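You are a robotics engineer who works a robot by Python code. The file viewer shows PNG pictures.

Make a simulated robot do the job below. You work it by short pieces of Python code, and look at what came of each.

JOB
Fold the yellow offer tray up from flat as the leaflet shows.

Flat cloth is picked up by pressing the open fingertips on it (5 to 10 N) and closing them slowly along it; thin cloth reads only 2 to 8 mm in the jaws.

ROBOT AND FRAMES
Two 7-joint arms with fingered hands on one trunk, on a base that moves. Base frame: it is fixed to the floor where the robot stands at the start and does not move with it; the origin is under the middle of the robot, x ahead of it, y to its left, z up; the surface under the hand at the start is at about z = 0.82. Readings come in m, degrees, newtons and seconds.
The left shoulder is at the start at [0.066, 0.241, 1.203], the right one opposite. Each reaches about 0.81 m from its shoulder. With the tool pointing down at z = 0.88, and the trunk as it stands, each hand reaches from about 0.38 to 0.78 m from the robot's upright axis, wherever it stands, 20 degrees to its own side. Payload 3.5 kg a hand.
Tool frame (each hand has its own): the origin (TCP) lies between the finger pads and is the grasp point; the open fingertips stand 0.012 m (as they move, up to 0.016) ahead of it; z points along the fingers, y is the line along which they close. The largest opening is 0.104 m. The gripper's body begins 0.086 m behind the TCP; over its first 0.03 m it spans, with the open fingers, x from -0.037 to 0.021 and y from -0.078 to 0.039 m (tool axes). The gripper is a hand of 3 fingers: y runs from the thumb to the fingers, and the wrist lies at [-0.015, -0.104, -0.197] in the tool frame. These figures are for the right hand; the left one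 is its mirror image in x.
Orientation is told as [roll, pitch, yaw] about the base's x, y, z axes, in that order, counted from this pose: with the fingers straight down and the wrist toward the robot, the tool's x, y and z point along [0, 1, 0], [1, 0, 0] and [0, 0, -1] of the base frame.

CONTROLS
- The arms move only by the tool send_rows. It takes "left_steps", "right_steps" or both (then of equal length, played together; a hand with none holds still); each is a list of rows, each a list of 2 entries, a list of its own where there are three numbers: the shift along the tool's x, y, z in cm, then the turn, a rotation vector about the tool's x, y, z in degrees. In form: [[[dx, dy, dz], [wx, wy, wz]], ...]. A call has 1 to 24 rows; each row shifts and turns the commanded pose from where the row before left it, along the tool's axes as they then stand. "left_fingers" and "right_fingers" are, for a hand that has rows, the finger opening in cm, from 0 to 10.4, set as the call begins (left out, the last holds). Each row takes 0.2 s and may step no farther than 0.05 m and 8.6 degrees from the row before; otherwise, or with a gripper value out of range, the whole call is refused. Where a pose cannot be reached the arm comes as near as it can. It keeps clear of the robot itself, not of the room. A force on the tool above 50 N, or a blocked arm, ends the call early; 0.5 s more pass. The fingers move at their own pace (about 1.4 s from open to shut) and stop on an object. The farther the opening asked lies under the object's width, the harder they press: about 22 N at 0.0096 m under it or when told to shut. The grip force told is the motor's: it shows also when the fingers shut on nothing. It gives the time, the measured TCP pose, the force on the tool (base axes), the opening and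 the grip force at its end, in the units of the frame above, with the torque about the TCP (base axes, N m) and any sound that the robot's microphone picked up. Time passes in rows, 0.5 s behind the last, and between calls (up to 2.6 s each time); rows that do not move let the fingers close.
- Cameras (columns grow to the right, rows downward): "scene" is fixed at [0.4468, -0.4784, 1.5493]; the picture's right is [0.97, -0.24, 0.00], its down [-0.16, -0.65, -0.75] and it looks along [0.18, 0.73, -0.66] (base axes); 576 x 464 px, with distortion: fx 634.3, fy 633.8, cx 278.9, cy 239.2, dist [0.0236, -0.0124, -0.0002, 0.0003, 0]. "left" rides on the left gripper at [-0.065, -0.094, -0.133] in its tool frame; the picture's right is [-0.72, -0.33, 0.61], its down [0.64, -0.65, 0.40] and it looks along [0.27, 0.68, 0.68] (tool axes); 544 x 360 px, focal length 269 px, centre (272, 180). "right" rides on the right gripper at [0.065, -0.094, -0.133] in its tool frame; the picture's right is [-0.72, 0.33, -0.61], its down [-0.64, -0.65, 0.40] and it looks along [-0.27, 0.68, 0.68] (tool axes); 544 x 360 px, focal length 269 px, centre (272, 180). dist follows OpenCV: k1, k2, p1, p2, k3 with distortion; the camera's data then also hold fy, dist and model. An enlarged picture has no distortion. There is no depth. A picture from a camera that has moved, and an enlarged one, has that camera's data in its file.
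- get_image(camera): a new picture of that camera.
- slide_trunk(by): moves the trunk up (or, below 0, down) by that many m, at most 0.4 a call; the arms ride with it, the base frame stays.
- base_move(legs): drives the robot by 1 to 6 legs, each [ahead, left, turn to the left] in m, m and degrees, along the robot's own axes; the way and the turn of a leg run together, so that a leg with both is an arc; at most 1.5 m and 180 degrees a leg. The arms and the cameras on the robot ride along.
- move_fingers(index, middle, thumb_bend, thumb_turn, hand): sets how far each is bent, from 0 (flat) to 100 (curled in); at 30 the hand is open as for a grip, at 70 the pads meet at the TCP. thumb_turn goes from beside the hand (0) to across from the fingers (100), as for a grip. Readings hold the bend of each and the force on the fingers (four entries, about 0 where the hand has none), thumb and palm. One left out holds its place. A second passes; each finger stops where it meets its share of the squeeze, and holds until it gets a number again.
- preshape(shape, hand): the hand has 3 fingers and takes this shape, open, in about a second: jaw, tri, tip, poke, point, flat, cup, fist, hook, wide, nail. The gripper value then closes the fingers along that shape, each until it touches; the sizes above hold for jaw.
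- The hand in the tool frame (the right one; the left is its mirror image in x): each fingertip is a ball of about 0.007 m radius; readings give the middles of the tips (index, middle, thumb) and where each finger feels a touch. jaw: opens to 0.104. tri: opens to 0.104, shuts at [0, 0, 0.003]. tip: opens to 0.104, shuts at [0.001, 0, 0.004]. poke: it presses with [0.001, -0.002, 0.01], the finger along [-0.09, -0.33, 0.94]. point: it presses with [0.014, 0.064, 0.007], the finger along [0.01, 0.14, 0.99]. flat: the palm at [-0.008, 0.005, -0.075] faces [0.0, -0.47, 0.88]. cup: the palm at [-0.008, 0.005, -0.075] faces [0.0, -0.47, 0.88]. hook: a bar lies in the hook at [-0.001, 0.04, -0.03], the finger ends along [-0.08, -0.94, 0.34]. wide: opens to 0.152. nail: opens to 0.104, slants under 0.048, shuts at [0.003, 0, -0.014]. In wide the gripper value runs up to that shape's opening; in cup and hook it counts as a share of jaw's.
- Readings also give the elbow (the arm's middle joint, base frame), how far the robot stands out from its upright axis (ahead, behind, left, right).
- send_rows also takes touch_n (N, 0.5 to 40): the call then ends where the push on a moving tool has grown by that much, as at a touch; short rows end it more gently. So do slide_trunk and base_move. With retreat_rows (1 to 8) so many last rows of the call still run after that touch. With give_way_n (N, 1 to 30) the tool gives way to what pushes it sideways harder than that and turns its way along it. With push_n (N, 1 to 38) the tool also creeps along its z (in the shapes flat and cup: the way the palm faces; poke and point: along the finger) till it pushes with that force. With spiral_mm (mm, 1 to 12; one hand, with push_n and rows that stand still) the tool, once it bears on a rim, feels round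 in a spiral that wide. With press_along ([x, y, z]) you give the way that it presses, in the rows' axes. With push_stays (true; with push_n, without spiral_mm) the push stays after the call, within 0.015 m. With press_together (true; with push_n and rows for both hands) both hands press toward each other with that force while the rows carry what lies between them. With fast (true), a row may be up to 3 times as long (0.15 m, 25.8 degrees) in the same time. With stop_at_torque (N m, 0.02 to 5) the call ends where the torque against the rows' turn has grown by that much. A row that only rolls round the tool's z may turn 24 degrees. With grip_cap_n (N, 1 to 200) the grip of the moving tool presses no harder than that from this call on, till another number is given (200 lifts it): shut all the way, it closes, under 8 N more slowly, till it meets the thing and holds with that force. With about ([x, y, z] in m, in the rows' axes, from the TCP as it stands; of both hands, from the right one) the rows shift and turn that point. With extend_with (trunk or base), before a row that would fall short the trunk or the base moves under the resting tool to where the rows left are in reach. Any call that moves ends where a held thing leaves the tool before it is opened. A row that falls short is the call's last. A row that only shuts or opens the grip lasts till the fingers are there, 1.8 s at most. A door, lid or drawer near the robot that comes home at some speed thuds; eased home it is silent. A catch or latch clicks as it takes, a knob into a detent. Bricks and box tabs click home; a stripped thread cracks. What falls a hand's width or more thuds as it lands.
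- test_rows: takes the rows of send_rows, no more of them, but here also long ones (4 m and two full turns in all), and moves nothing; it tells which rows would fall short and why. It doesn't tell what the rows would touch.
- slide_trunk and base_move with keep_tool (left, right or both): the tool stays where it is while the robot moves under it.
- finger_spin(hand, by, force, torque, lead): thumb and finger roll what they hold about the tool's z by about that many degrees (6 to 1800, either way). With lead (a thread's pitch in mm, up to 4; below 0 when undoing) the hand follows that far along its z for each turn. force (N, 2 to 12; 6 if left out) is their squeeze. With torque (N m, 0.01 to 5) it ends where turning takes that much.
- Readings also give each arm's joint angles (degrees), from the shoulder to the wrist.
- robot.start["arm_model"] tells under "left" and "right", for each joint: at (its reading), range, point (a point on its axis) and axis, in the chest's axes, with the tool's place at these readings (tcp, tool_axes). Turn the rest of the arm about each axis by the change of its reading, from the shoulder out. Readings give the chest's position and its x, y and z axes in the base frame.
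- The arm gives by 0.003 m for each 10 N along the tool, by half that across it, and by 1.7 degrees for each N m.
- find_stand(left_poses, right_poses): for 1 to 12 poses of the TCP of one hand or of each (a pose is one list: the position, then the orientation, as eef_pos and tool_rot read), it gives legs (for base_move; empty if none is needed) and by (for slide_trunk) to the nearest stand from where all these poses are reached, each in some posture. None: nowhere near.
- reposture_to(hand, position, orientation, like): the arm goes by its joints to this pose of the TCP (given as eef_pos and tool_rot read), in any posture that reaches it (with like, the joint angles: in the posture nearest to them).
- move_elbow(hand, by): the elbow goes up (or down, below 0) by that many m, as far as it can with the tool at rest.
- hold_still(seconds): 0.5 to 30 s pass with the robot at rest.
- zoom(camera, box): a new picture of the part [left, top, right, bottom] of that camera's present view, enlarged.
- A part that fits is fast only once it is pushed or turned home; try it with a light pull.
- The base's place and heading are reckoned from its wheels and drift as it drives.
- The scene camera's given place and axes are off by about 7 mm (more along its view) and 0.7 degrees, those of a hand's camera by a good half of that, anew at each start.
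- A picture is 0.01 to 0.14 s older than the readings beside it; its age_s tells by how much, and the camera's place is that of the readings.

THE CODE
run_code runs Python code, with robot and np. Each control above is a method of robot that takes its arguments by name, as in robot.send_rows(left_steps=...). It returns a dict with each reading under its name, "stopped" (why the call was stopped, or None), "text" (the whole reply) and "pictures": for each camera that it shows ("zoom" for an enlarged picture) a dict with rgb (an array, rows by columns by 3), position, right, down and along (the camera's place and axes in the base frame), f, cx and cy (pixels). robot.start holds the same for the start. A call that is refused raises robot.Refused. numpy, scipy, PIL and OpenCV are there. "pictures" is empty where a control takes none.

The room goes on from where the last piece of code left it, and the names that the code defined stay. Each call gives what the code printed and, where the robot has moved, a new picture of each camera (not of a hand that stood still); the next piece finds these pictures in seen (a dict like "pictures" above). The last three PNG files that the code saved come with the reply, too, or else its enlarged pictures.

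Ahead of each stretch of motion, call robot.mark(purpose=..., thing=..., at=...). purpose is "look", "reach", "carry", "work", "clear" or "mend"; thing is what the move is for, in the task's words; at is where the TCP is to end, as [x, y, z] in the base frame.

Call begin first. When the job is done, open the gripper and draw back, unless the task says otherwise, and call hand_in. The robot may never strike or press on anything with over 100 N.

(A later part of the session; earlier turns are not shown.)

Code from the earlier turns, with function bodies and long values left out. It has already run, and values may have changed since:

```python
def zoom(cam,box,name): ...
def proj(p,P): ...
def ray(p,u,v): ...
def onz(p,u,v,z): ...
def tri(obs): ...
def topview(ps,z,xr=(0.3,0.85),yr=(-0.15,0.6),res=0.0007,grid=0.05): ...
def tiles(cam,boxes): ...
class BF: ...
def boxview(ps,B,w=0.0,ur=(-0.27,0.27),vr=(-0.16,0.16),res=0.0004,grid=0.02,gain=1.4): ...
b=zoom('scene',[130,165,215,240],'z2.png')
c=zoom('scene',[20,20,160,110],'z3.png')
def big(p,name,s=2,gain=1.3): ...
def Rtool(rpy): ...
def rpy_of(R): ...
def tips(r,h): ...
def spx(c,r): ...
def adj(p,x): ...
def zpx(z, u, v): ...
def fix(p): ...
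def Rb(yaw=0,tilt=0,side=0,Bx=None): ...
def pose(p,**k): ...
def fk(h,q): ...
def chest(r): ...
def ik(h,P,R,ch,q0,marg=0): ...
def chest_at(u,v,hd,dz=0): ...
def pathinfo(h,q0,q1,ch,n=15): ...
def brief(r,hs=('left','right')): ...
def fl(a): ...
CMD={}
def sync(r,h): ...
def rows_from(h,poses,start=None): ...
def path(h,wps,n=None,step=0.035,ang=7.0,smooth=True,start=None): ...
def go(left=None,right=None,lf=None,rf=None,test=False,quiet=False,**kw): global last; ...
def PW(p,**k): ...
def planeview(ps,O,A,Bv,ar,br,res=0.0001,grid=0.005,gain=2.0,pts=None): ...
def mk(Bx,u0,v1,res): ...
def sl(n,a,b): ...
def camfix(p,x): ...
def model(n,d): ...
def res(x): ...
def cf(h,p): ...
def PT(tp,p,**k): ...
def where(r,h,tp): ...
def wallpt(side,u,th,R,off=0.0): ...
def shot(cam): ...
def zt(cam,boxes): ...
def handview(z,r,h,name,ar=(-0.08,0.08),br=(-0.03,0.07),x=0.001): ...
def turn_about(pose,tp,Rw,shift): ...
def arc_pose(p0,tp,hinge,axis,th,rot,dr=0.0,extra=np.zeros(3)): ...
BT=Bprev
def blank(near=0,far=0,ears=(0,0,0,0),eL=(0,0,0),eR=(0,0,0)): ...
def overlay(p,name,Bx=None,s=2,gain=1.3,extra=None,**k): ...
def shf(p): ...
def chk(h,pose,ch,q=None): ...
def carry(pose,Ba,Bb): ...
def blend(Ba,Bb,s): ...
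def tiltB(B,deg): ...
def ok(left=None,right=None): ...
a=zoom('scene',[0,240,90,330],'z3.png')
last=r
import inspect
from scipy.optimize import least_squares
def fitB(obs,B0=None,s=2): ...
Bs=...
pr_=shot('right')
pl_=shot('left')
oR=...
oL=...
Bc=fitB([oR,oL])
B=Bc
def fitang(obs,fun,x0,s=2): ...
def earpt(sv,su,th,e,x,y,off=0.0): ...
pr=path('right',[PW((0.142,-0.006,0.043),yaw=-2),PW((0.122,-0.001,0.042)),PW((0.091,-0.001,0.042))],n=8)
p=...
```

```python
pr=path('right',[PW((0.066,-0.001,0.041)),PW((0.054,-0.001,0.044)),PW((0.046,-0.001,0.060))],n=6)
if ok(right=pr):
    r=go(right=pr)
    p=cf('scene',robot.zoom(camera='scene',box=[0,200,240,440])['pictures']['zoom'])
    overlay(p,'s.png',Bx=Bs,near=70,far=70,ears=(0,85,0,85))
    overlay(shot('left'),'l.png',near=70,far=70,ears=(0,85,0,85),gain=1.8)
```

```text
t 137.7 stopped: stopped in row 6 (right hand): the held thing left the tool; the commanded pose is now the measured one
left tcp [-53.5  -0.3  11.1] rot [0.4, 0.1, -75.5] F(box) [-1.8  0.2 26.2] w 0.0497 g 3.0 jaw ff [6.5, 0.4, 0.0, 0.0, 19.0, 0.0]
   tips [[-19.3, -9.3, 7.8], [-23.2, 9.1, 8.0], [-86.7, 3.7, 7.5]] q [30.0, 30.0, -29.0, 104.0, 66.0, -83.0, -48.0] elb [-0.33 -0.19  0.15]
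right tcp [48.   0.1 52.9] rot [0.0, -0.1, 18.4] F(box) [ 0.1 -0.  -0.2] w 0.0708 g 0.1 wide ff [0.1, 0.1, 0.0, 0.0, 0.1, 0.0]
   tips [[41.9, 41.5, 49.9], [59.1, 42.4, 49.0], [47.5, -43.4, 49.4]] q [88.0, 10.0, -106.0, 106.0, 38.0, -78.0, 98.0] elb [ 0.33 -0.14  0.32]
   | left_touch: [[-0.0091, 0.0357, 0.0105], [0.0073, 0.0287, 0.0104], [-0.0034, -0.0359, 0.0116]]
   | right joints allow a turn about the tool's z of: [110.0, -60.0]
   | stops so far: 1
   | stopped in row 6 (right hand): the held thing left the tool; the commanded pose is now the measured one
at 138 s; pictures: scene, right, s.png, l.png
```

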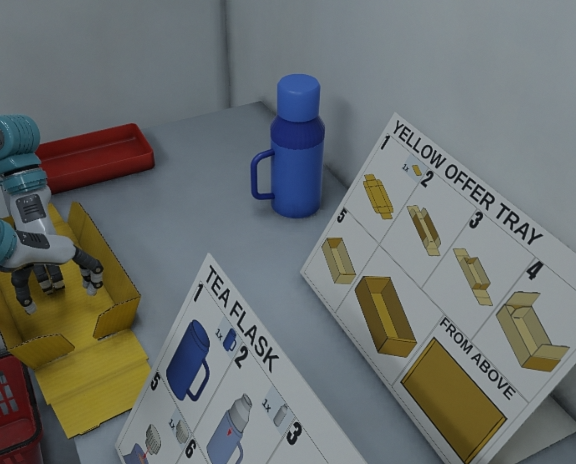

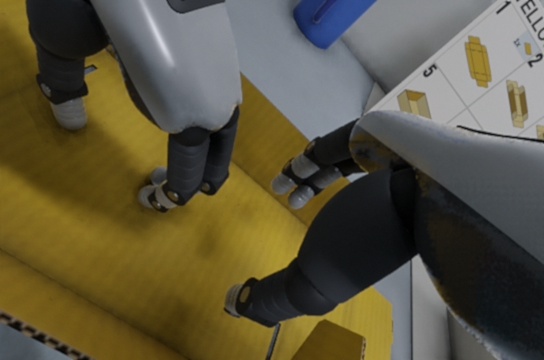

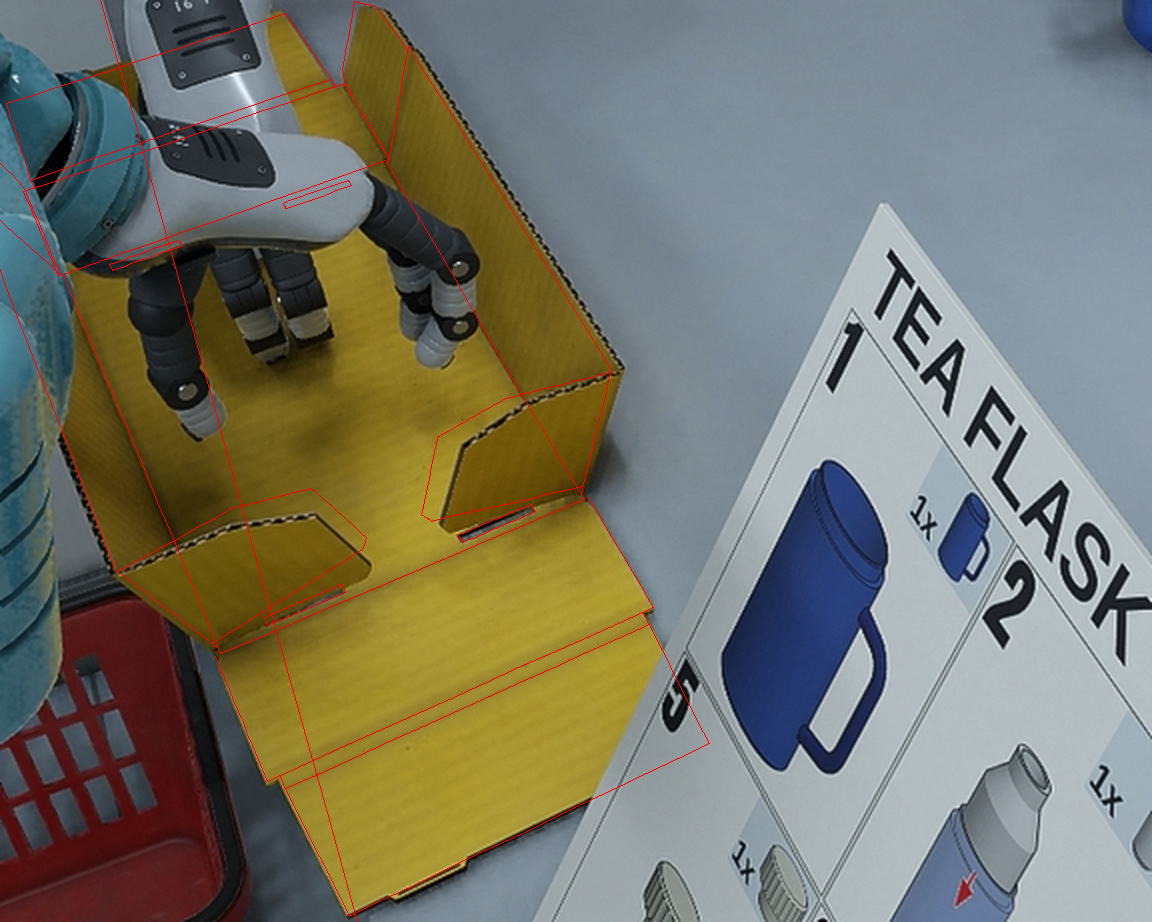

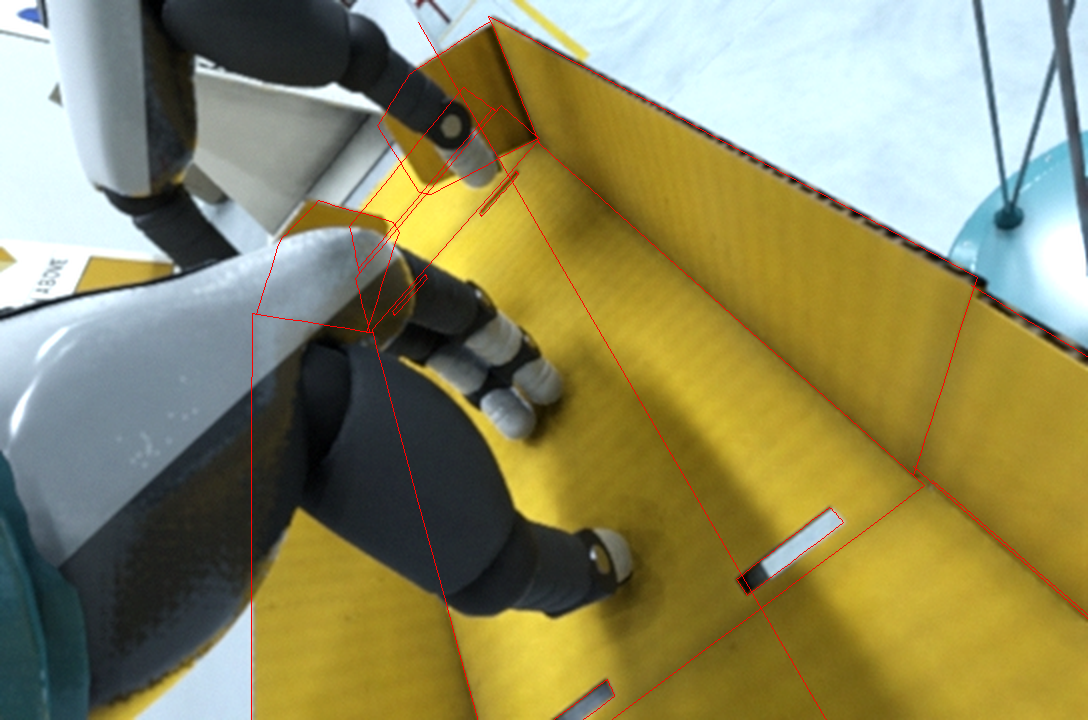

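```python
sync(last,'left')
tl=PW((-0.2045,0.113,0.092),yaw=-90)
pl=path('left',[PW((-0.060,0.0,0.045),yaw=-92),PW((-0.095,0.025,0.092),yaw=-91),PW((-0.16,0.08,0.100),yaw=-90),tl],n=14)
tr=PW((0.045,0.0,0.0155),yaw=88)
pr=[CMD['right']]*2+path('right',[PW((0.050,0,0.045),yaw=45),PW((0.046,0,0.026),yaw=78),tr],n=12)
if ok(left=pl,right=pr):
    robot.mark(purpose='reach',thing='far left ear (left hand); tray floor to hold it (right hand)',at=[float(x) for x in tl[0]])
    r=go(left=pl,right=pr,lf=7.0,rf=4.8)
    sync(r,'left')
    if not r['stopped'] and abs(r['right_contact_force'][2])<8:
        r=go(right=[CMD['right']]*4,push_n=25,push_stays=True)
    p=cf('scene',robot.zoom(camera='scene',box=[0,150,280,440])['pictures']['zoom'])
    overlay(p,'s.png',Bx=Bs,near=68,far=68,ears=(0,75,0,75))
    overlay(shot('left'),'l.png',near=68,far=68,ears=(0,75,0,75),gain=1.6)
```

```text
t 142.0 stopped: None
left tcp [-206.3  113.4   78.4] rot [-0.3, -0.4, -72.0] F(box) [-0.4 -0.2 -0.4] w 0.0682 g 0.1 jaw ff [0.0, 0.0, 0.0, 0.0, 0.0, 0.1]
   tips [[-164.5, 107.6, 74.4], [-164.8, 123.9, 74.2], [-249.2, 113.7, 75.3]] q [46.0, 40.0, -19.0, 78.0, 81.0, -94.0, -67.0] elb [-0.37 -0.14  0.21]
right tcp [45.5 -0.1 15. ] rot [0.2, 0.0, 106.1] F(box) [-0.   0.3  0.2] w 0.0484 g 0.0 wide ff [0.0, 0.0, 0.1, 0.1, 0.1, 0.0]
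   tips [[14.9, -5.1, 11.3], [15.5, 12.7, 11.0], [78.2, -1.5, 11.7]] q [87.0, 14.0, -109.0, 81.0, 111.0, -38.0, -46.0] elb [ 0.35 -0.14  0.32]
   | left joints allow a turn about the tool's z of: [110.0, -280.0]
   | right joints allow a turn about the tool's z of: [10.0, -70.0]
   | stops so far: 1
t 143.3 stopped: None
left tcp [-206.8  112.3   78.4] rot [-0.2, -0.4, -72.0] F(box) [-0.2  0.5 -0.6] w 0.0682 g 0.0 jaw ff [0.0, 0.0, 0.0, 0.0, 0.0, 0.0]
   tips [[-165.0, 106.5, 74.4], [-165.3, 122.8, 74.3], [-249.8, 112.6, 75.3]] q [46.0, 40.0, -19.0, 78.0, 81.0, -94.0, -67.0] elb [-0.37 -0.14  0.21]
right tcp [42.7  0.5 11.3] rot [0.1, 0.0, 106.1] F(box) [ 3.  -3.3 26.1] w 0.0487 g 0.1 wide ff [12.6, 2.6, 0.1, 0.1, 11.3, 0.0]
   tips [[12.4, -5.5, 7.5], [13.5, 12.7, 8.1], [76.8, -2.3, 8.4]] q [86.0, 14.0, -108.0, 80.0, 111.0, -38.0, -47.0] elb [ 0.35 -0.14  0.32]
   | left_mean force: [-0.06, 0.16, -0.05]
   | right_mean force: [-1.68, -2.44, 17.38]
   | right_touch: [[0.0104, 0.031, 0.0108], [-0.0084, 0.0291, 0.0105], [0.0052, -0.0372, 0.0112]]
   | right joints allow a turn about the tool's z of: [10.0, -60.0]
   | stops so far: 1
at 143 s; pictures: scene, right, left, s.png, l.png
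```

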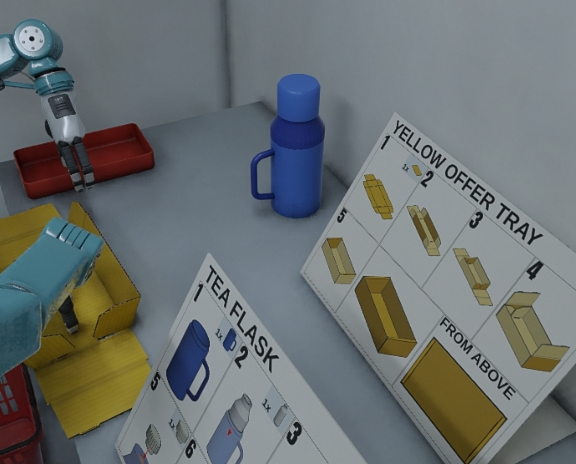

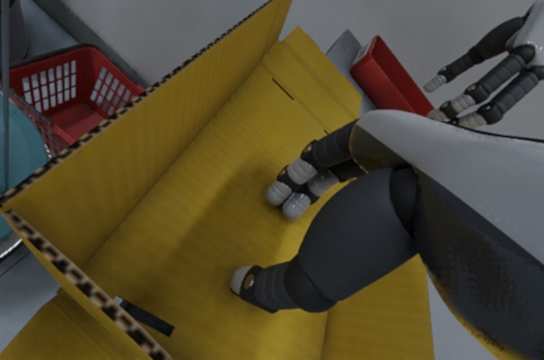

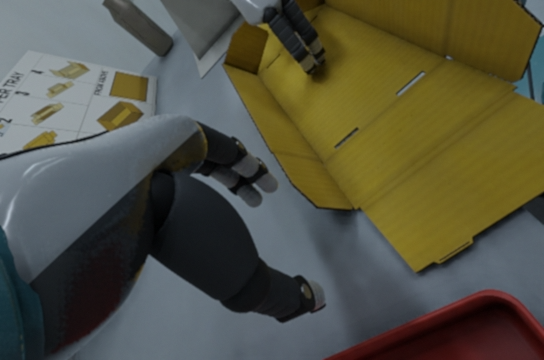

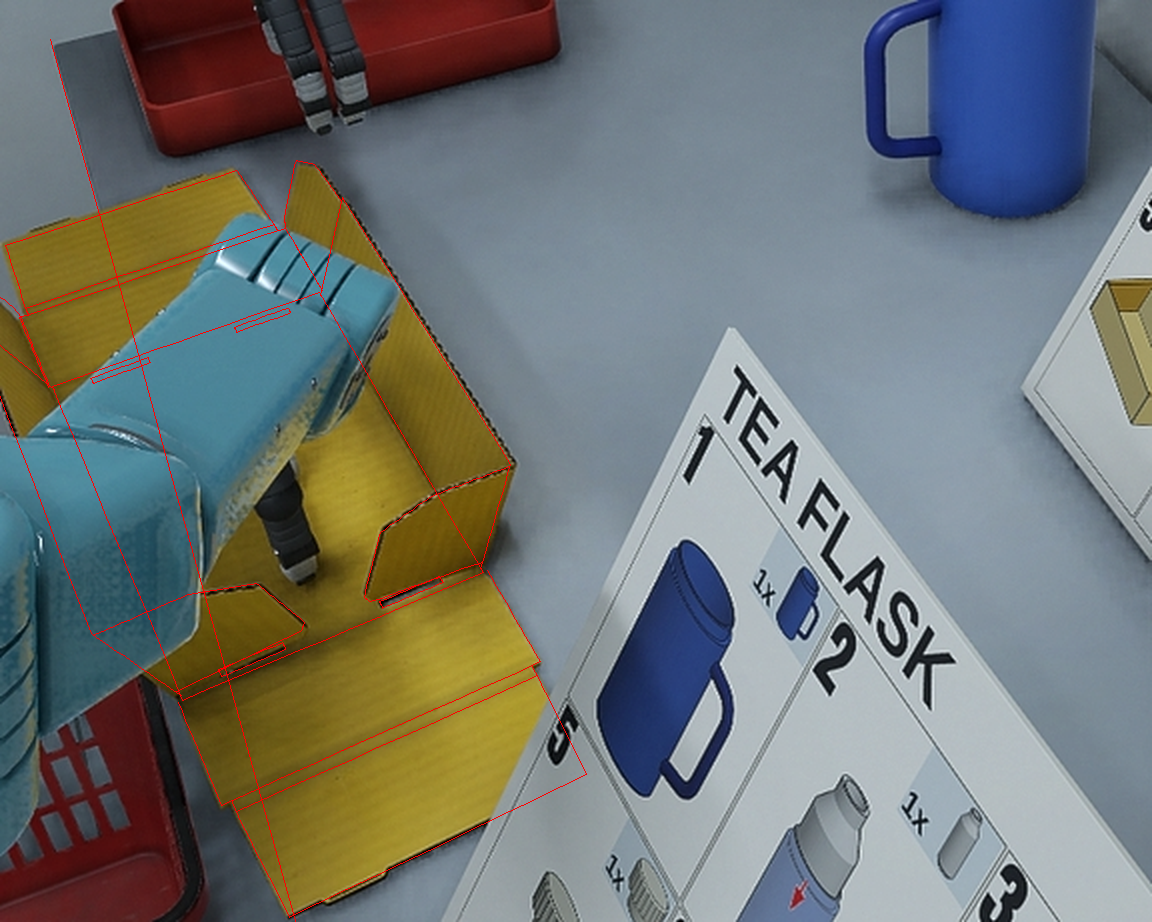

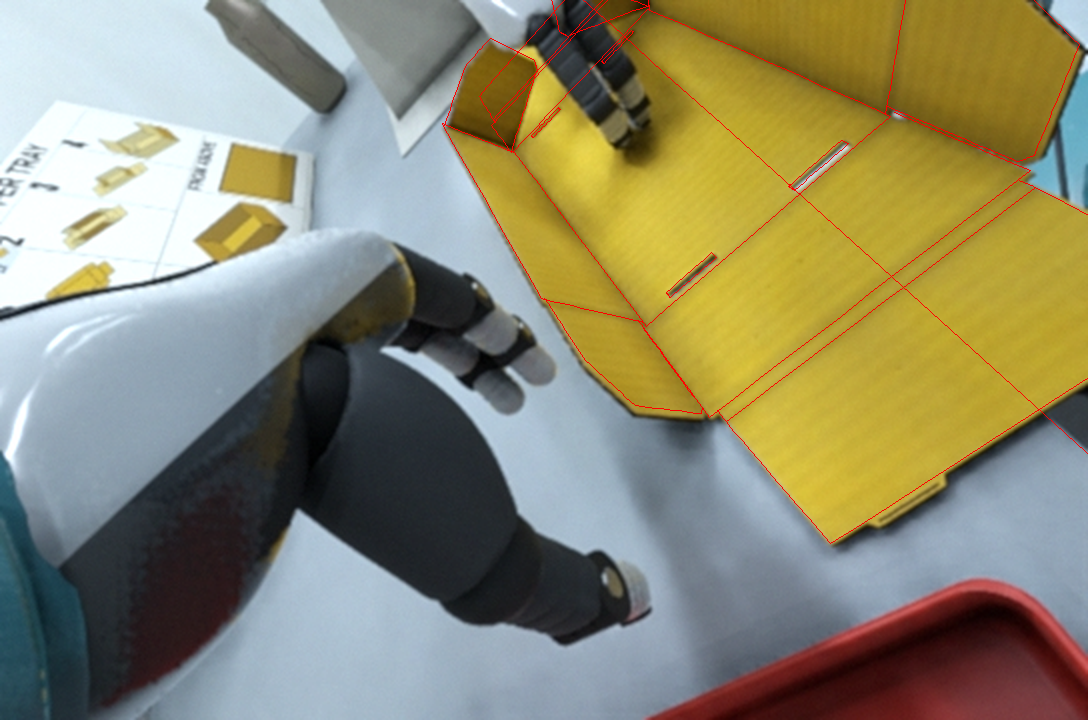

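```python
pl_=shot('left')
for uv in [(975,580),(660,712)]: print(np.round(B.B(onz(pl_,np.array(uv)/2,0.8227+0.04))*1000))
CO=np.array([0.0025,0.0418,0.004])
def C(u,v,w): return PT(CO,(u,v,w),yaw=-90)
a=path('left',[C(-0.165,0.119,0.058),C(-0.165,0.118,0.040)],n=3)
b=path('left',[C(-0.164,0.100,0.036),C(-0.162,0.080,0.036),C(-0.152,0.055,0.038),C(-0.128,0.039,0.040),C(-0.095,0.037,0.040),C(-0.066,0.044,0.039)],n=11,start=a[-1])
c=path('left',[C(-0.052,0.042,0.052),C(-0.055,0.030,0.080),C(-0.090,-0.03,0.094),C(-0.150,-0.100,0.090),C(-0.165,-0.119,0.075)],n=10,start=b[-1],step=0.02)
pl=a+b+c
print([round(float(np.linalg.norm(x[0]-y[0]))*1000) for x,y in zip(pl,pl[1:])])
if ok(left=pl):
    robot.mark(purpose='work',thing='fold the far left ear in',at=[float(x) for x in b[-1][0]])
    r=go(left=pl)
    p=cf('scene',robot.zoom(camera='scene',box=[0,150,280,440])['pictures']['zoom'])
    overlay(p,'s.png',Bx=Bs,near=68,far=68,ears=(0,75,75,75))
    overlay(shot('left'),'l.png',near=68,far=68,ears=(0,75,75,75),gain=1.6)
    overlay(shot('right'),'r.png',near=68,far=68,ears=(0,75,75,75),gain=1.6)
```

```text
Traceback (most recent call last):
  File "code89", line 2, in <module>
    for uv in [(975,580),(660,712)]: print(np.round(B.B(onz(pl_,np.array(uv)/2,0.8227+0.04))*1000))
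                                                        ~~~^^^^^^^^^^^^^^^^^^^^^^^^^^^^^^^^
TypeError: onz() missing 1 required positional argument: 'z'
at 143 s; pictures: none, as the robot has not moved
```

```python
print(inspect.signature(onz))
red=[B.B(onz(pl_,uv[0]/2,uv[1]/2,0.8227+0.04)) for uv in [(975,580),(660,712)]]
print(np.round(np.array(red)*1000))
assert red[1][0]<-0.27
CO=np.array([0.0025,0.0418,0.004])
def C(u,v,w): return PT(CO,(u,v,w),yaw=-90)
a=path('left',[C(-0.165,0.119,0.058),C(-0.165,0.118,0.040)],n=3)
b=path('left',[C(-0.164,0.100,0.036),C(-0.162,0.080,0.036),C(-0.152,0.055,0.038),C(-0.128,0.039,0.040),C(-0.095,0.037,0.040),C(-0.066,0.044,0.039)],n=11,start=a[-1])
c=path('left',[C(-0.052,0.042,0.052),C(-0.055,0.030,0.080),C(-0.090,-0.03,0.094),C(-0.150,-0.100,0.090),C(-0.165,-0.119,0.075)],n=10,start=b[-1],step=0.02)
pl=a+b+c
print([round(float(np.linalg.norm(x[0]-y[0]))*1000) for x,y in zip(pl,pl[1:])])
if ok(left=pl):
    robot.mark(purpose='work',thing='fold the far left ear in',at=[float(x) for x in b[-1][0]])
    r=go(left=pl)
    p=cf('scene',robot.zoom(camera='scene',box=[0,150,280,440])['pictures']['zoom'])
    overlay(p,'s.png',Bx=Bs,near=68,far=68,ears=(0,75,75,75))
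    overlay(shot('left'),'l.png',near=68,far=68,ears=(0,75,75,75),gain=1.6)
    overlay(shot('right'),'r.png',near=68,far=68,ears=(0,75,75,75),gain=1.6)
```

```text
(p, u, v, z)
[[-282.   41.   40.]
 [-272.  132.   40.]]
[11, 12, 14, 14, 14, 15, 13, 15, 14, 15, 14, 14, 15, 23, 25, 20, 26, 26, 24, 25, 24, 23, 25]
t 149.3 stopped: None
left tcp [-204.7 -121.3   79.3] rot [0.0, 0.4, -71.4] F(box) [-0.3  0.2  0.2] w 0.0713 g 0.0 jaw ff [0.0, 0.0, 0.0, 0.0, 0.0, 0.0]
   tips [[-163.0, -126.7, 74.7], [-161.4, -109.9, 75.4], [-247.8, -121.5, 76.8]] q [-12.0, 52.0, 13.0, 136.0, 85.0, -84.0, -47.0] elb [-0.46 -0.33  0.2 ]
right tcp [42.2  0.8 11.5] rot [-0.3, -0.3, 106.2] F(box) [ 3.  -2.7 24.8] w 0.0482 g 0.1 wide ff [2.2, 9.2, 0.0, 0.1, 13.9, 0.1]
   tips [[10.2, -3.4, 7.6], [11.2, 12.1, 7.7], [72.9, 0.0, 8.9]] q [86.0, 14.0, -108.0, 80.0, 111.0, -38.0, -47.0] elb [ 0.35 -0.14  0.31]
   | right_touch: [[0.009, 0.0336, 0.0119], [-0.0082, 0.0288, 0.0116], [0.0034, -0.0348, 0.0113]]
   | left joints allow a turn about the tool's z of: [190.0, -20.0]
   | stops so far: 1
at 149 s; pictures: scene, left, s.png, l.png, r.png
```

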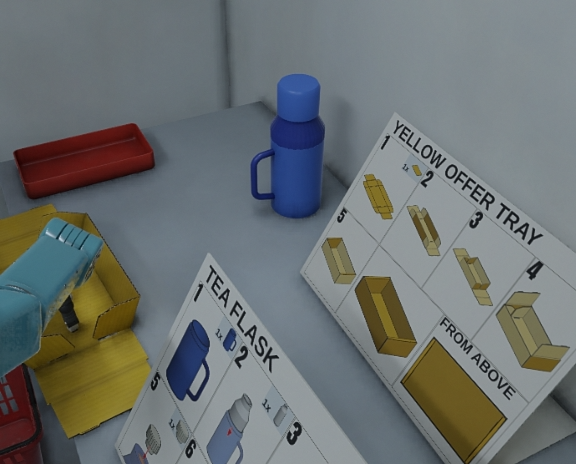

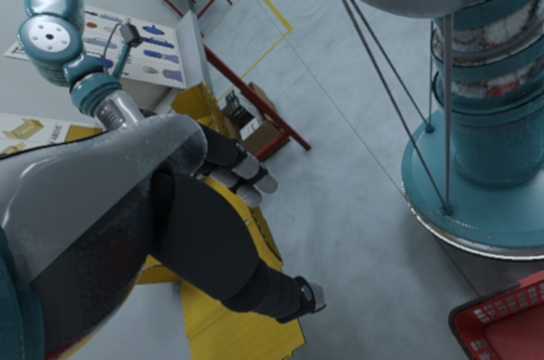

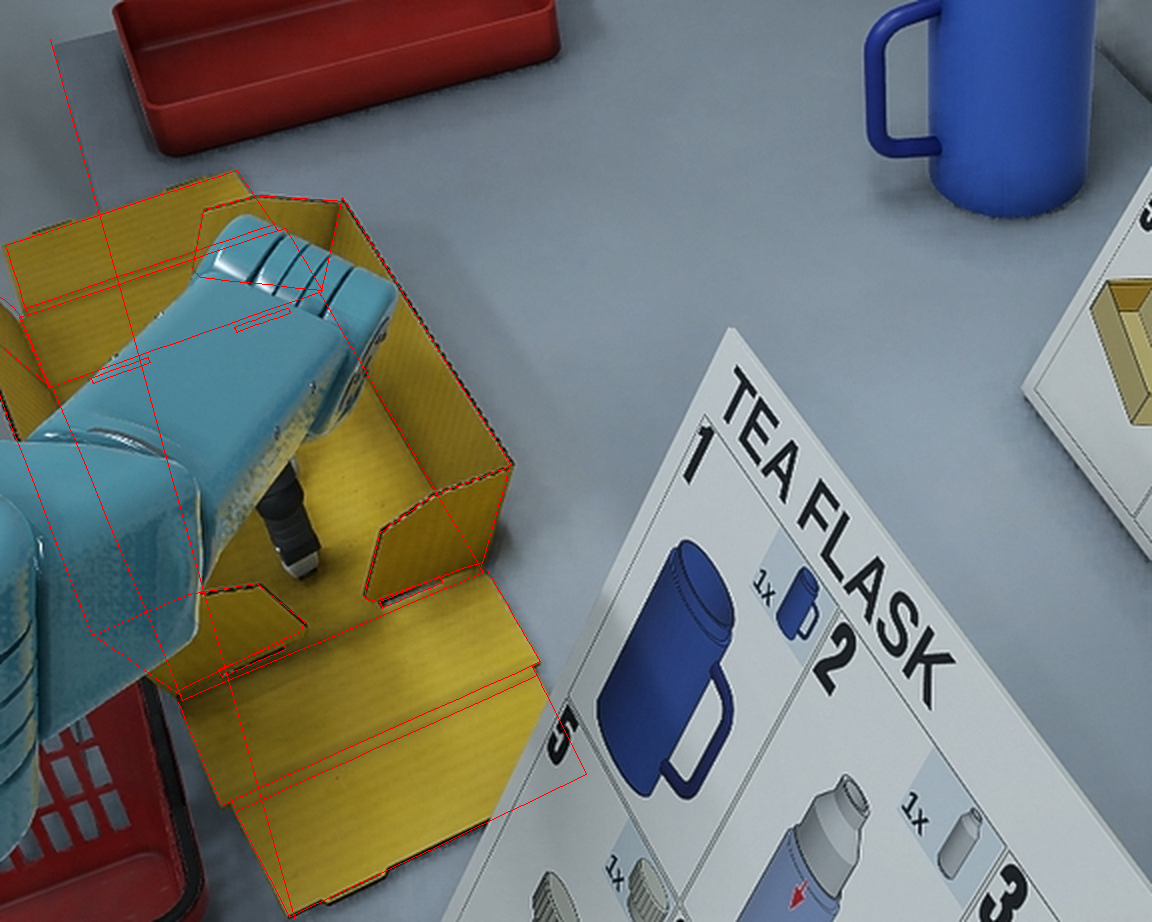

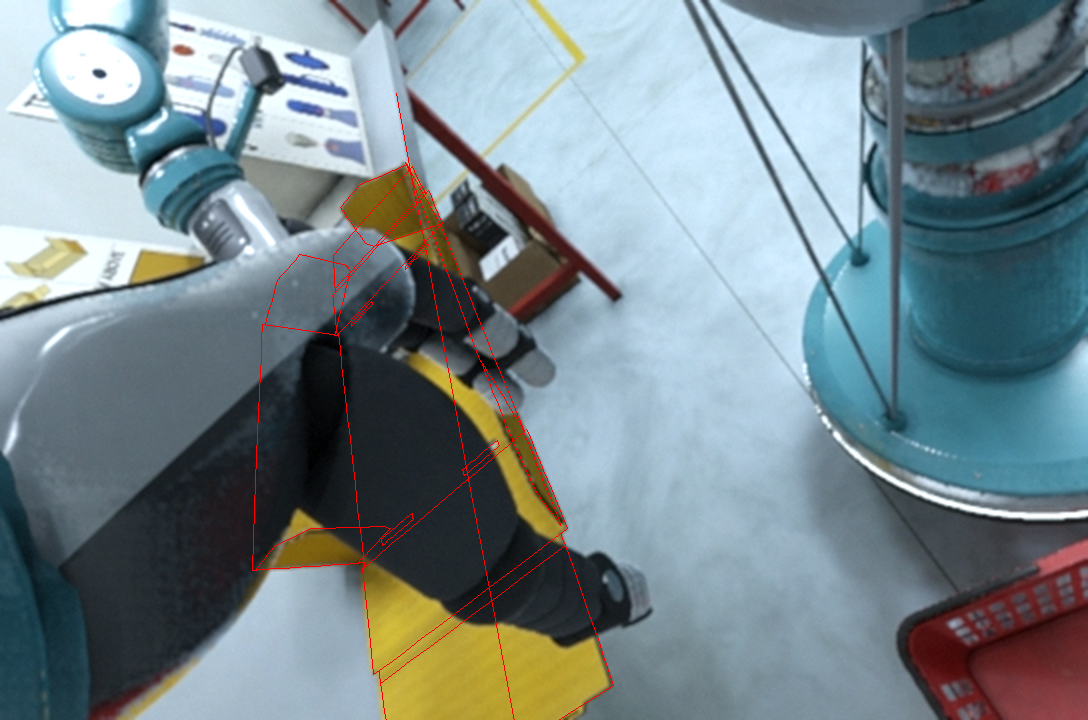

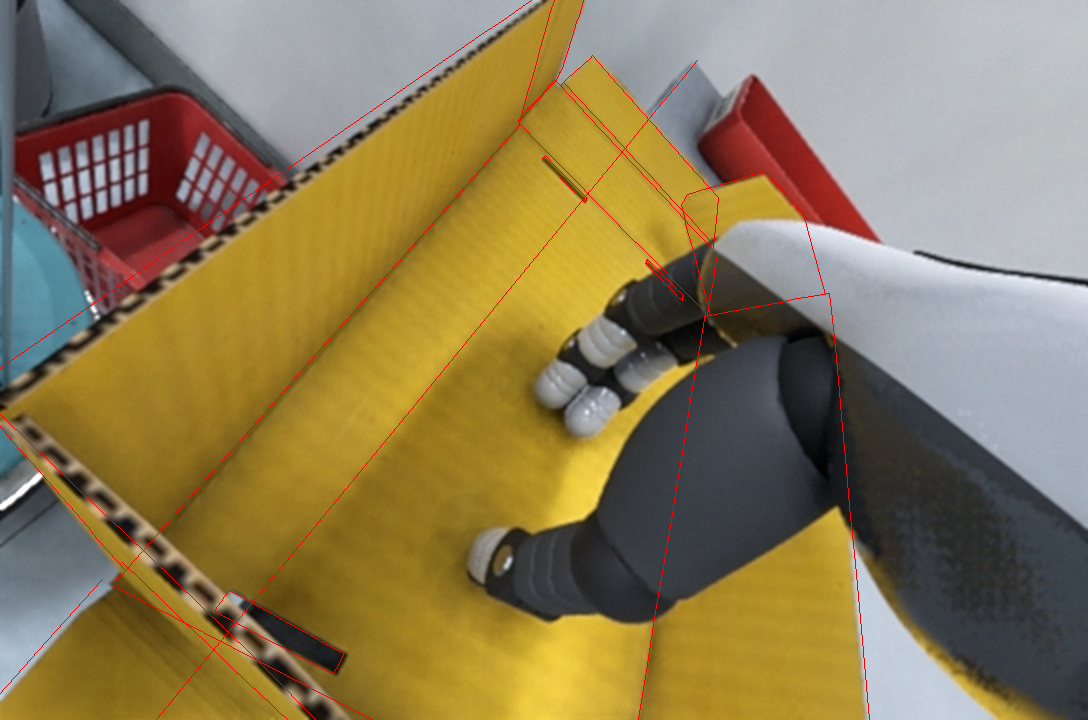

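```python
TB70=np.array([0,-0.0435,0.003])
def TL(u,v,w,yaw=-70,tilt=42): return PT(TB70,(u,v,w),yaw=yaw,tilt=tilt)
a=path('left',[C(-0.165,-0.119,0.058),C(-0.165,-0.118,0.040)],n=3)
b=path('left',[C(-0.164,-0.100,0.036),C(-0.162,-0.080,0.036),C(-0.152,-0.055,0.038),C(-0.128,-0.039,0.040),C(-0.095,-0.037,0.040),C(-0.066,-0.044,0.039)],n=11,start=a[-1])
hov=TL(-0.262,-0.072,0.030)
c=path('left',[C(-0.052,-0.042,0.052),C(-0.056,-0.040,0.082),PT(CO,(-0.11,-0.045,0.102),yaw=-82,tilt=18),hov],n=10,start=b[-1],step=0.02)
pl=a+b+c
print([round(float(np.linalg.norm(x[0]-y[0]))*1000) for x,y in zip(pl,pl[1:])])
for P_,R_ in c: print(np.round(B.B(P_+R_@CO)*1000),np.round(B.B(P_+R_@TB70)*1000))
def flappt(su,phi,r,v,off=0.010):
    t=np.radians(phi); return (su*(0.118+r*np.cos(t)+off*np.sin(t)),v,r*np.sin(t)-off*np.cos(t))
d=path('left',[TL(-0.266,-0.070,-0.005),TL(-0.258,-0.064,-0.024),TL(-0.234,-0.050,-0.024)],n=5,start=hov)
e=[TL(*flappt(-1,ph,r_,v),yaw=yw) for ph,r_,v,yw in [(0,.115,-.048,-70),(8,.113,-.047,-70),(17,.111,-.045,-70),(26,.109,-.043,-71),(35,.107,-.040,-72),(44,.105,-.036,-73),(53,.103,-.032,-74),(62,.102,-.028,-76),(71,.101,-.024,-78),(80,.100,-.02,-80),(88,.10,-.02,-80)]]
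cmd0=CMD['left']
print(ok(left=pl)); print(ok(left=pl[::3]+[hov]+d[2:]+e))
```

```text
[12, 12, 14, 14, 14, 15, 13, 15, 14, 15, 15, 14, 15, 19, 22, 11, 19, 23, 19, 19, 19, 20, 22]
[-52. -42.  52.] [-137.  -44.   53.]
[-54. -41.  75.] [-139.  -43.   76.]
[-60. -39.  86.] [-145.  -44.   83.]
[-78. -41.  94.] [-162.  -49.   81.]
[-101.  -44.  100.] [-183.  -57.   78.]
[-121.  -46.  104.] [-200.  -61.   74.]
[-141.  -47.  104.] [-216.  -65.   67.]
[-161.  -47.  101.] [-232.  -68.   57.]
[-182.  -48.   95.] [-247.  -70.   44.]
[-203.  -48.   86.] [-262.  -72.   30.]
True
True
at 149 s; pictures: scene
```

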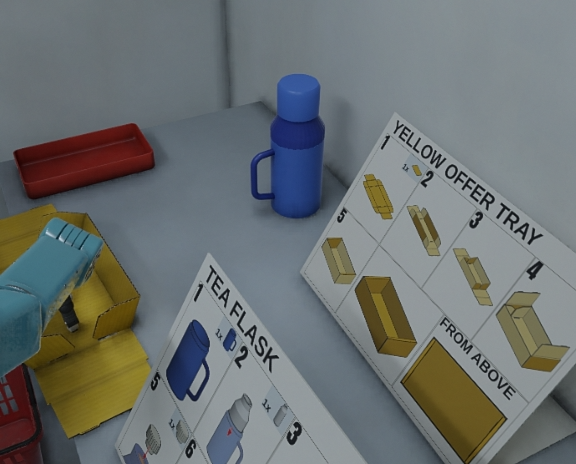

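```python
robot.mark(purpose='work',thing='fold the near left ear in',at=[float(x) for x in b[-1][0]])
r=go(left=pl)
p=cf('scene',robot.zoom(camera='scene',box=[0,150,280,440])['pictures']['zoom'])
overlay(p,'s.png',Bx=Bs,near=68,far=68,ears=(75,75,75,75))
overlay(shot('left'),'l.png',near=68,far=68,ears=(75,75,75,75),gain=1.6)
overlay(shot('right'),'r.png',near=68,far=68,ears=(75,75,75,75),gain=1.6)
```

```text
t 154.7 stopped: None
left tcp [-231.8  -60.8   62.2] rot [0.4, -41.8, -51.5] F(box) [ 0.2  0.6 -0.8] w 0.069 g 0.1 jaw ff [0.0, 0.0, 0.0, 0.1, 0.0, 0.1]
   tips [[-197.9, -54.3, 86.8], [-203.2, -39.5, 87.6], [-260.1, -71.2, 31.5]] q [-16.0, 26.0, 31.0, 107.0, 112.0, -79.0, -81.0] elb [-0.38 -0.39  0.13]
right tcp [42.3  1.4 11.7] rot [0.0, -0.1, 106.0] F(box) [-0.1 -2.  25. ] w 0.0483 g 0.1 wide ff [6.9, 1.4, 0.0, 0.0, 16.5, 0.0]
   tips [[11.3, -2.7, 8.1], [11.3, 12.7, 7.8], [73.8, -0.6, 9.3]] q [86.0, 14.0, -108.0, 80.0, 111.0, -38.0, -47.0] elb [ 0.35 -0.14  0.31]
   | right_touch: [[0.0104, 0.0329, 0.0112], [-0.007, 0.0307, 0.0123], [0.0038, -0.0357, 0.0115]]
   | left joints allow a turn about the tool's z of: [130.0, -100.0]
   | stops so far: 1
at 155 s; pictures: scene, left, s.png, l.png, r.png
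```

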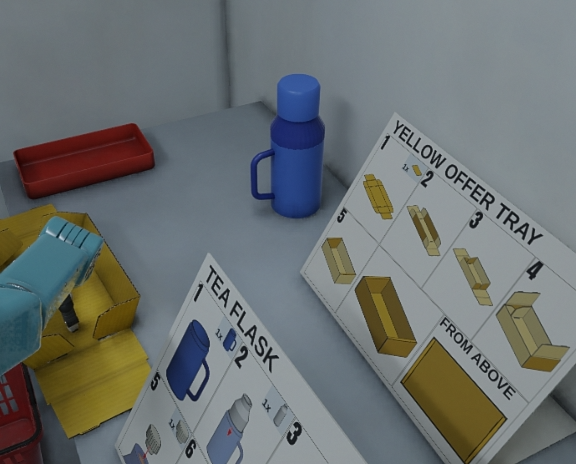

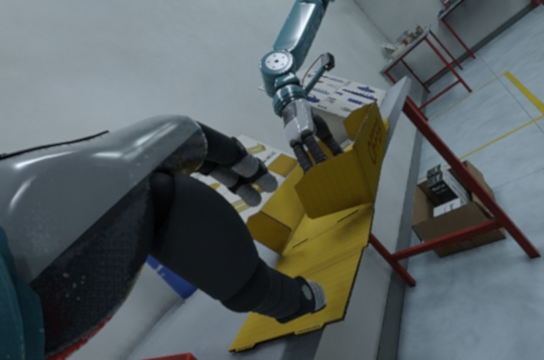

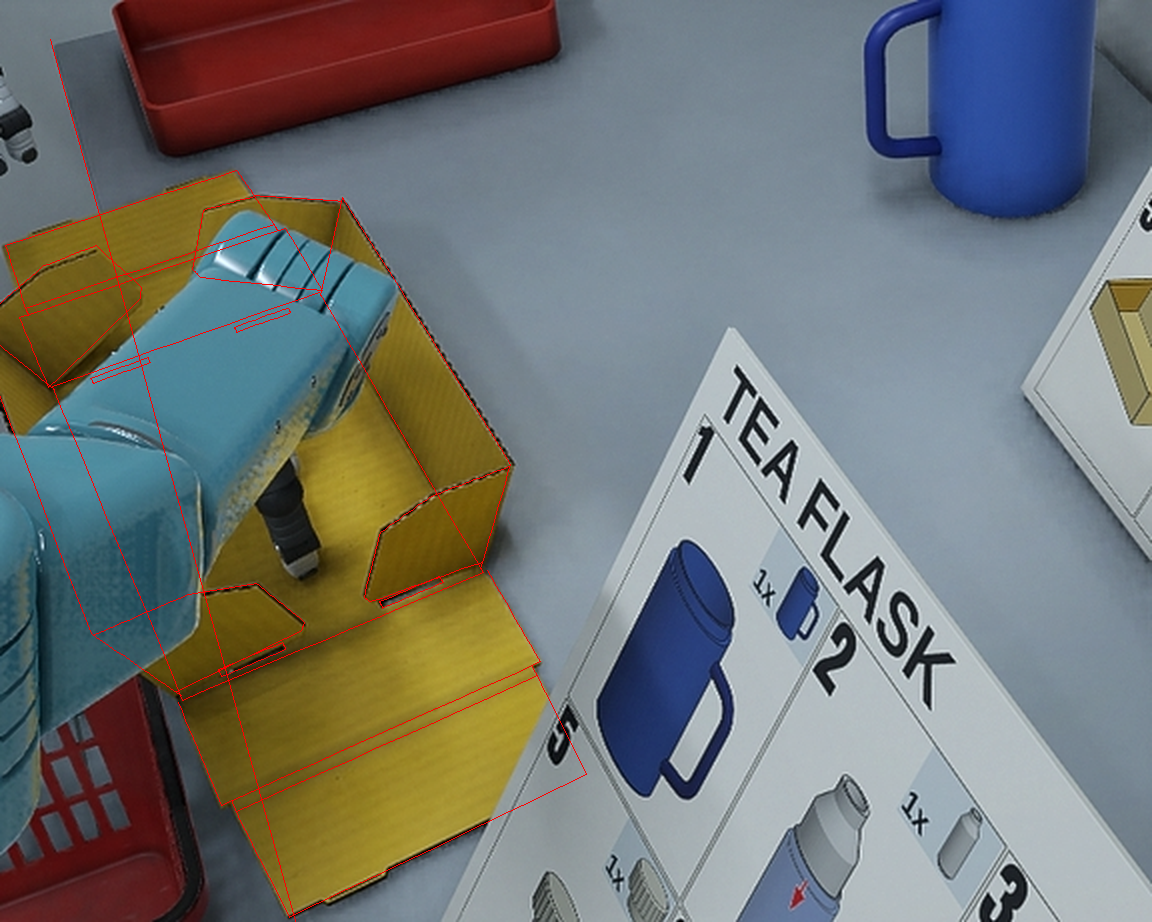

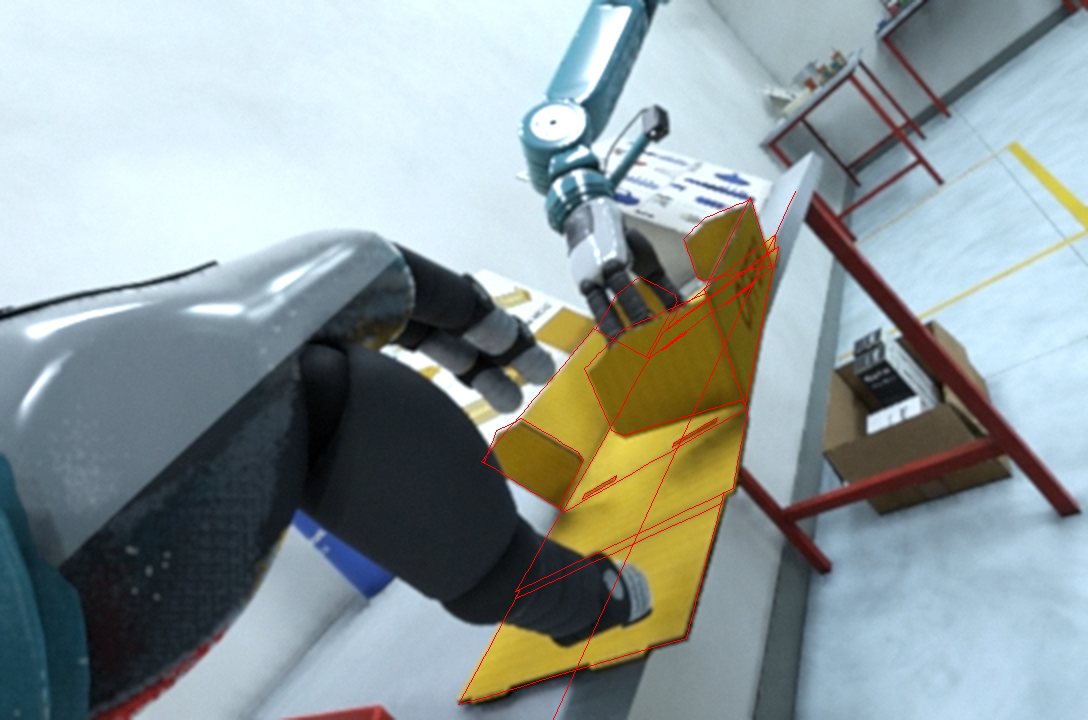

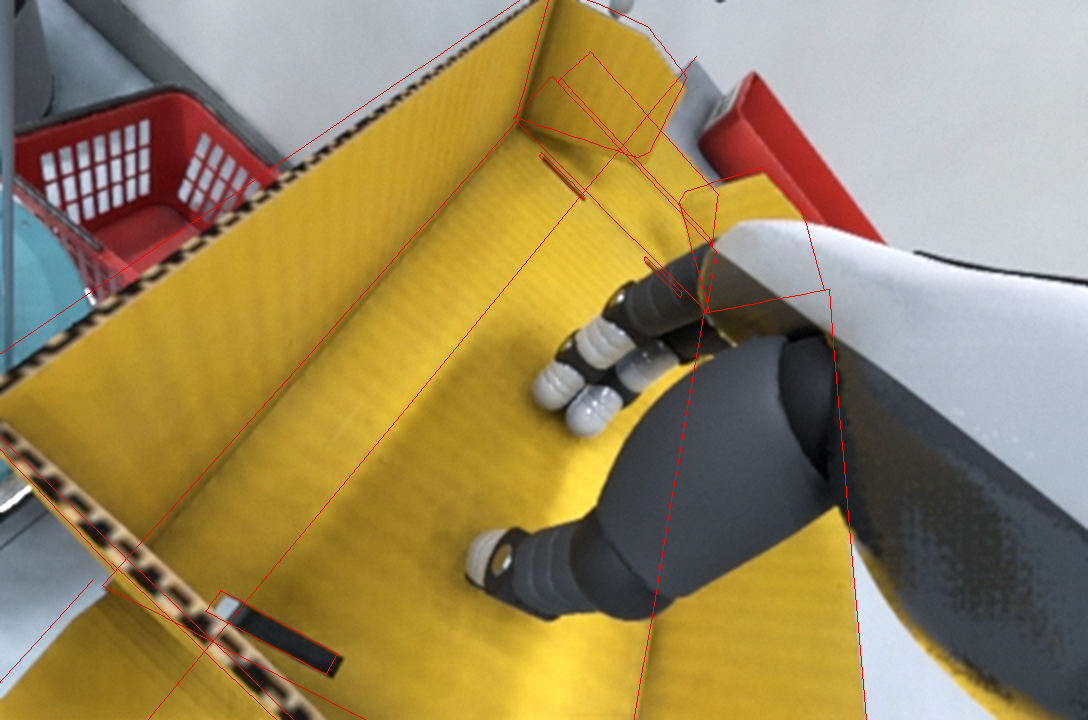

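```python
pl=d+e[:7]
if ok(left=pl):
    robot.mark(purpose='work',thing='fold the left end wall up',at=[float(x) for x in e[-1][0]])
    r=go(left=pl)
    p=cf('scene',robot.zoom(camera='scene',box=[0,150,280,440])['pictures']['zoom'])
    overlay(p,'s.png',Bx=Bs,near=68,far=68,ears=(75,75,75,75),eL=(53,0,0))
    overlay(shot('left'),'l.png',near=68,far=68,ears=(75,75,75,75),eL=(53,0,0),gain=1.6)
    overlay(shot('right'),'r.png',near=68,far=68,ears=(75,75,75,75),eL=(53,0,0),gain=1.6)
```

```text
t 157.6 stopped: None
left tcp [-158.9  -22.1  108.9] rot [0.4, -41.7, -55.3] F(box) [-0.5 -1.3 -0.7] w 0.0715 g 0.0 jaw ff [0.1, 0.0, 0.0, 0.0, 1.2, 0.1]
   tips [[-124.6, -17.8, 133.5], [-128.9, -2.7, 134.2], [-187.9, -30.6, 78.2]] q [-5.0, 28.0, 20.0, 114.0, 104.0, -73.0, -67.0] elb [-0.37 -0.34  0.12]
right tcp [42.6  1.7 11.5] rot [-0.1, -0.2, 106.0] F(box) [ 0.6 -0.6 23.4] w 0.0483 g 0.1 wide ff [5.6, 3.9, 0.0, 0.0, 15.0, 0.0]
   tips [[11.6, -2.3, 7.9], [10.9, 13.2, 7.8], [74.2, -0.3, 9.1]] q [86.0, 14.0, -108.0, 80.0, 111.0, -38.0, -47.0] elb [ 0.35 -0.14  0.32]
   | left_touch: [-, -, [-0.0005, -0.0372, 0.0054]]
   | right_touch: [[0.01, 0.033, 0.0115], [-0.0079, 0.0303, 0.0118], [0.0042, -0.0353, 0.0118]]
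   | left joints allow a turn about the tool's z of: [150.0, -80.0]
   | stops so far: 1
at 158 s; pictures: scene, left, s.png, l.png, r.png
```

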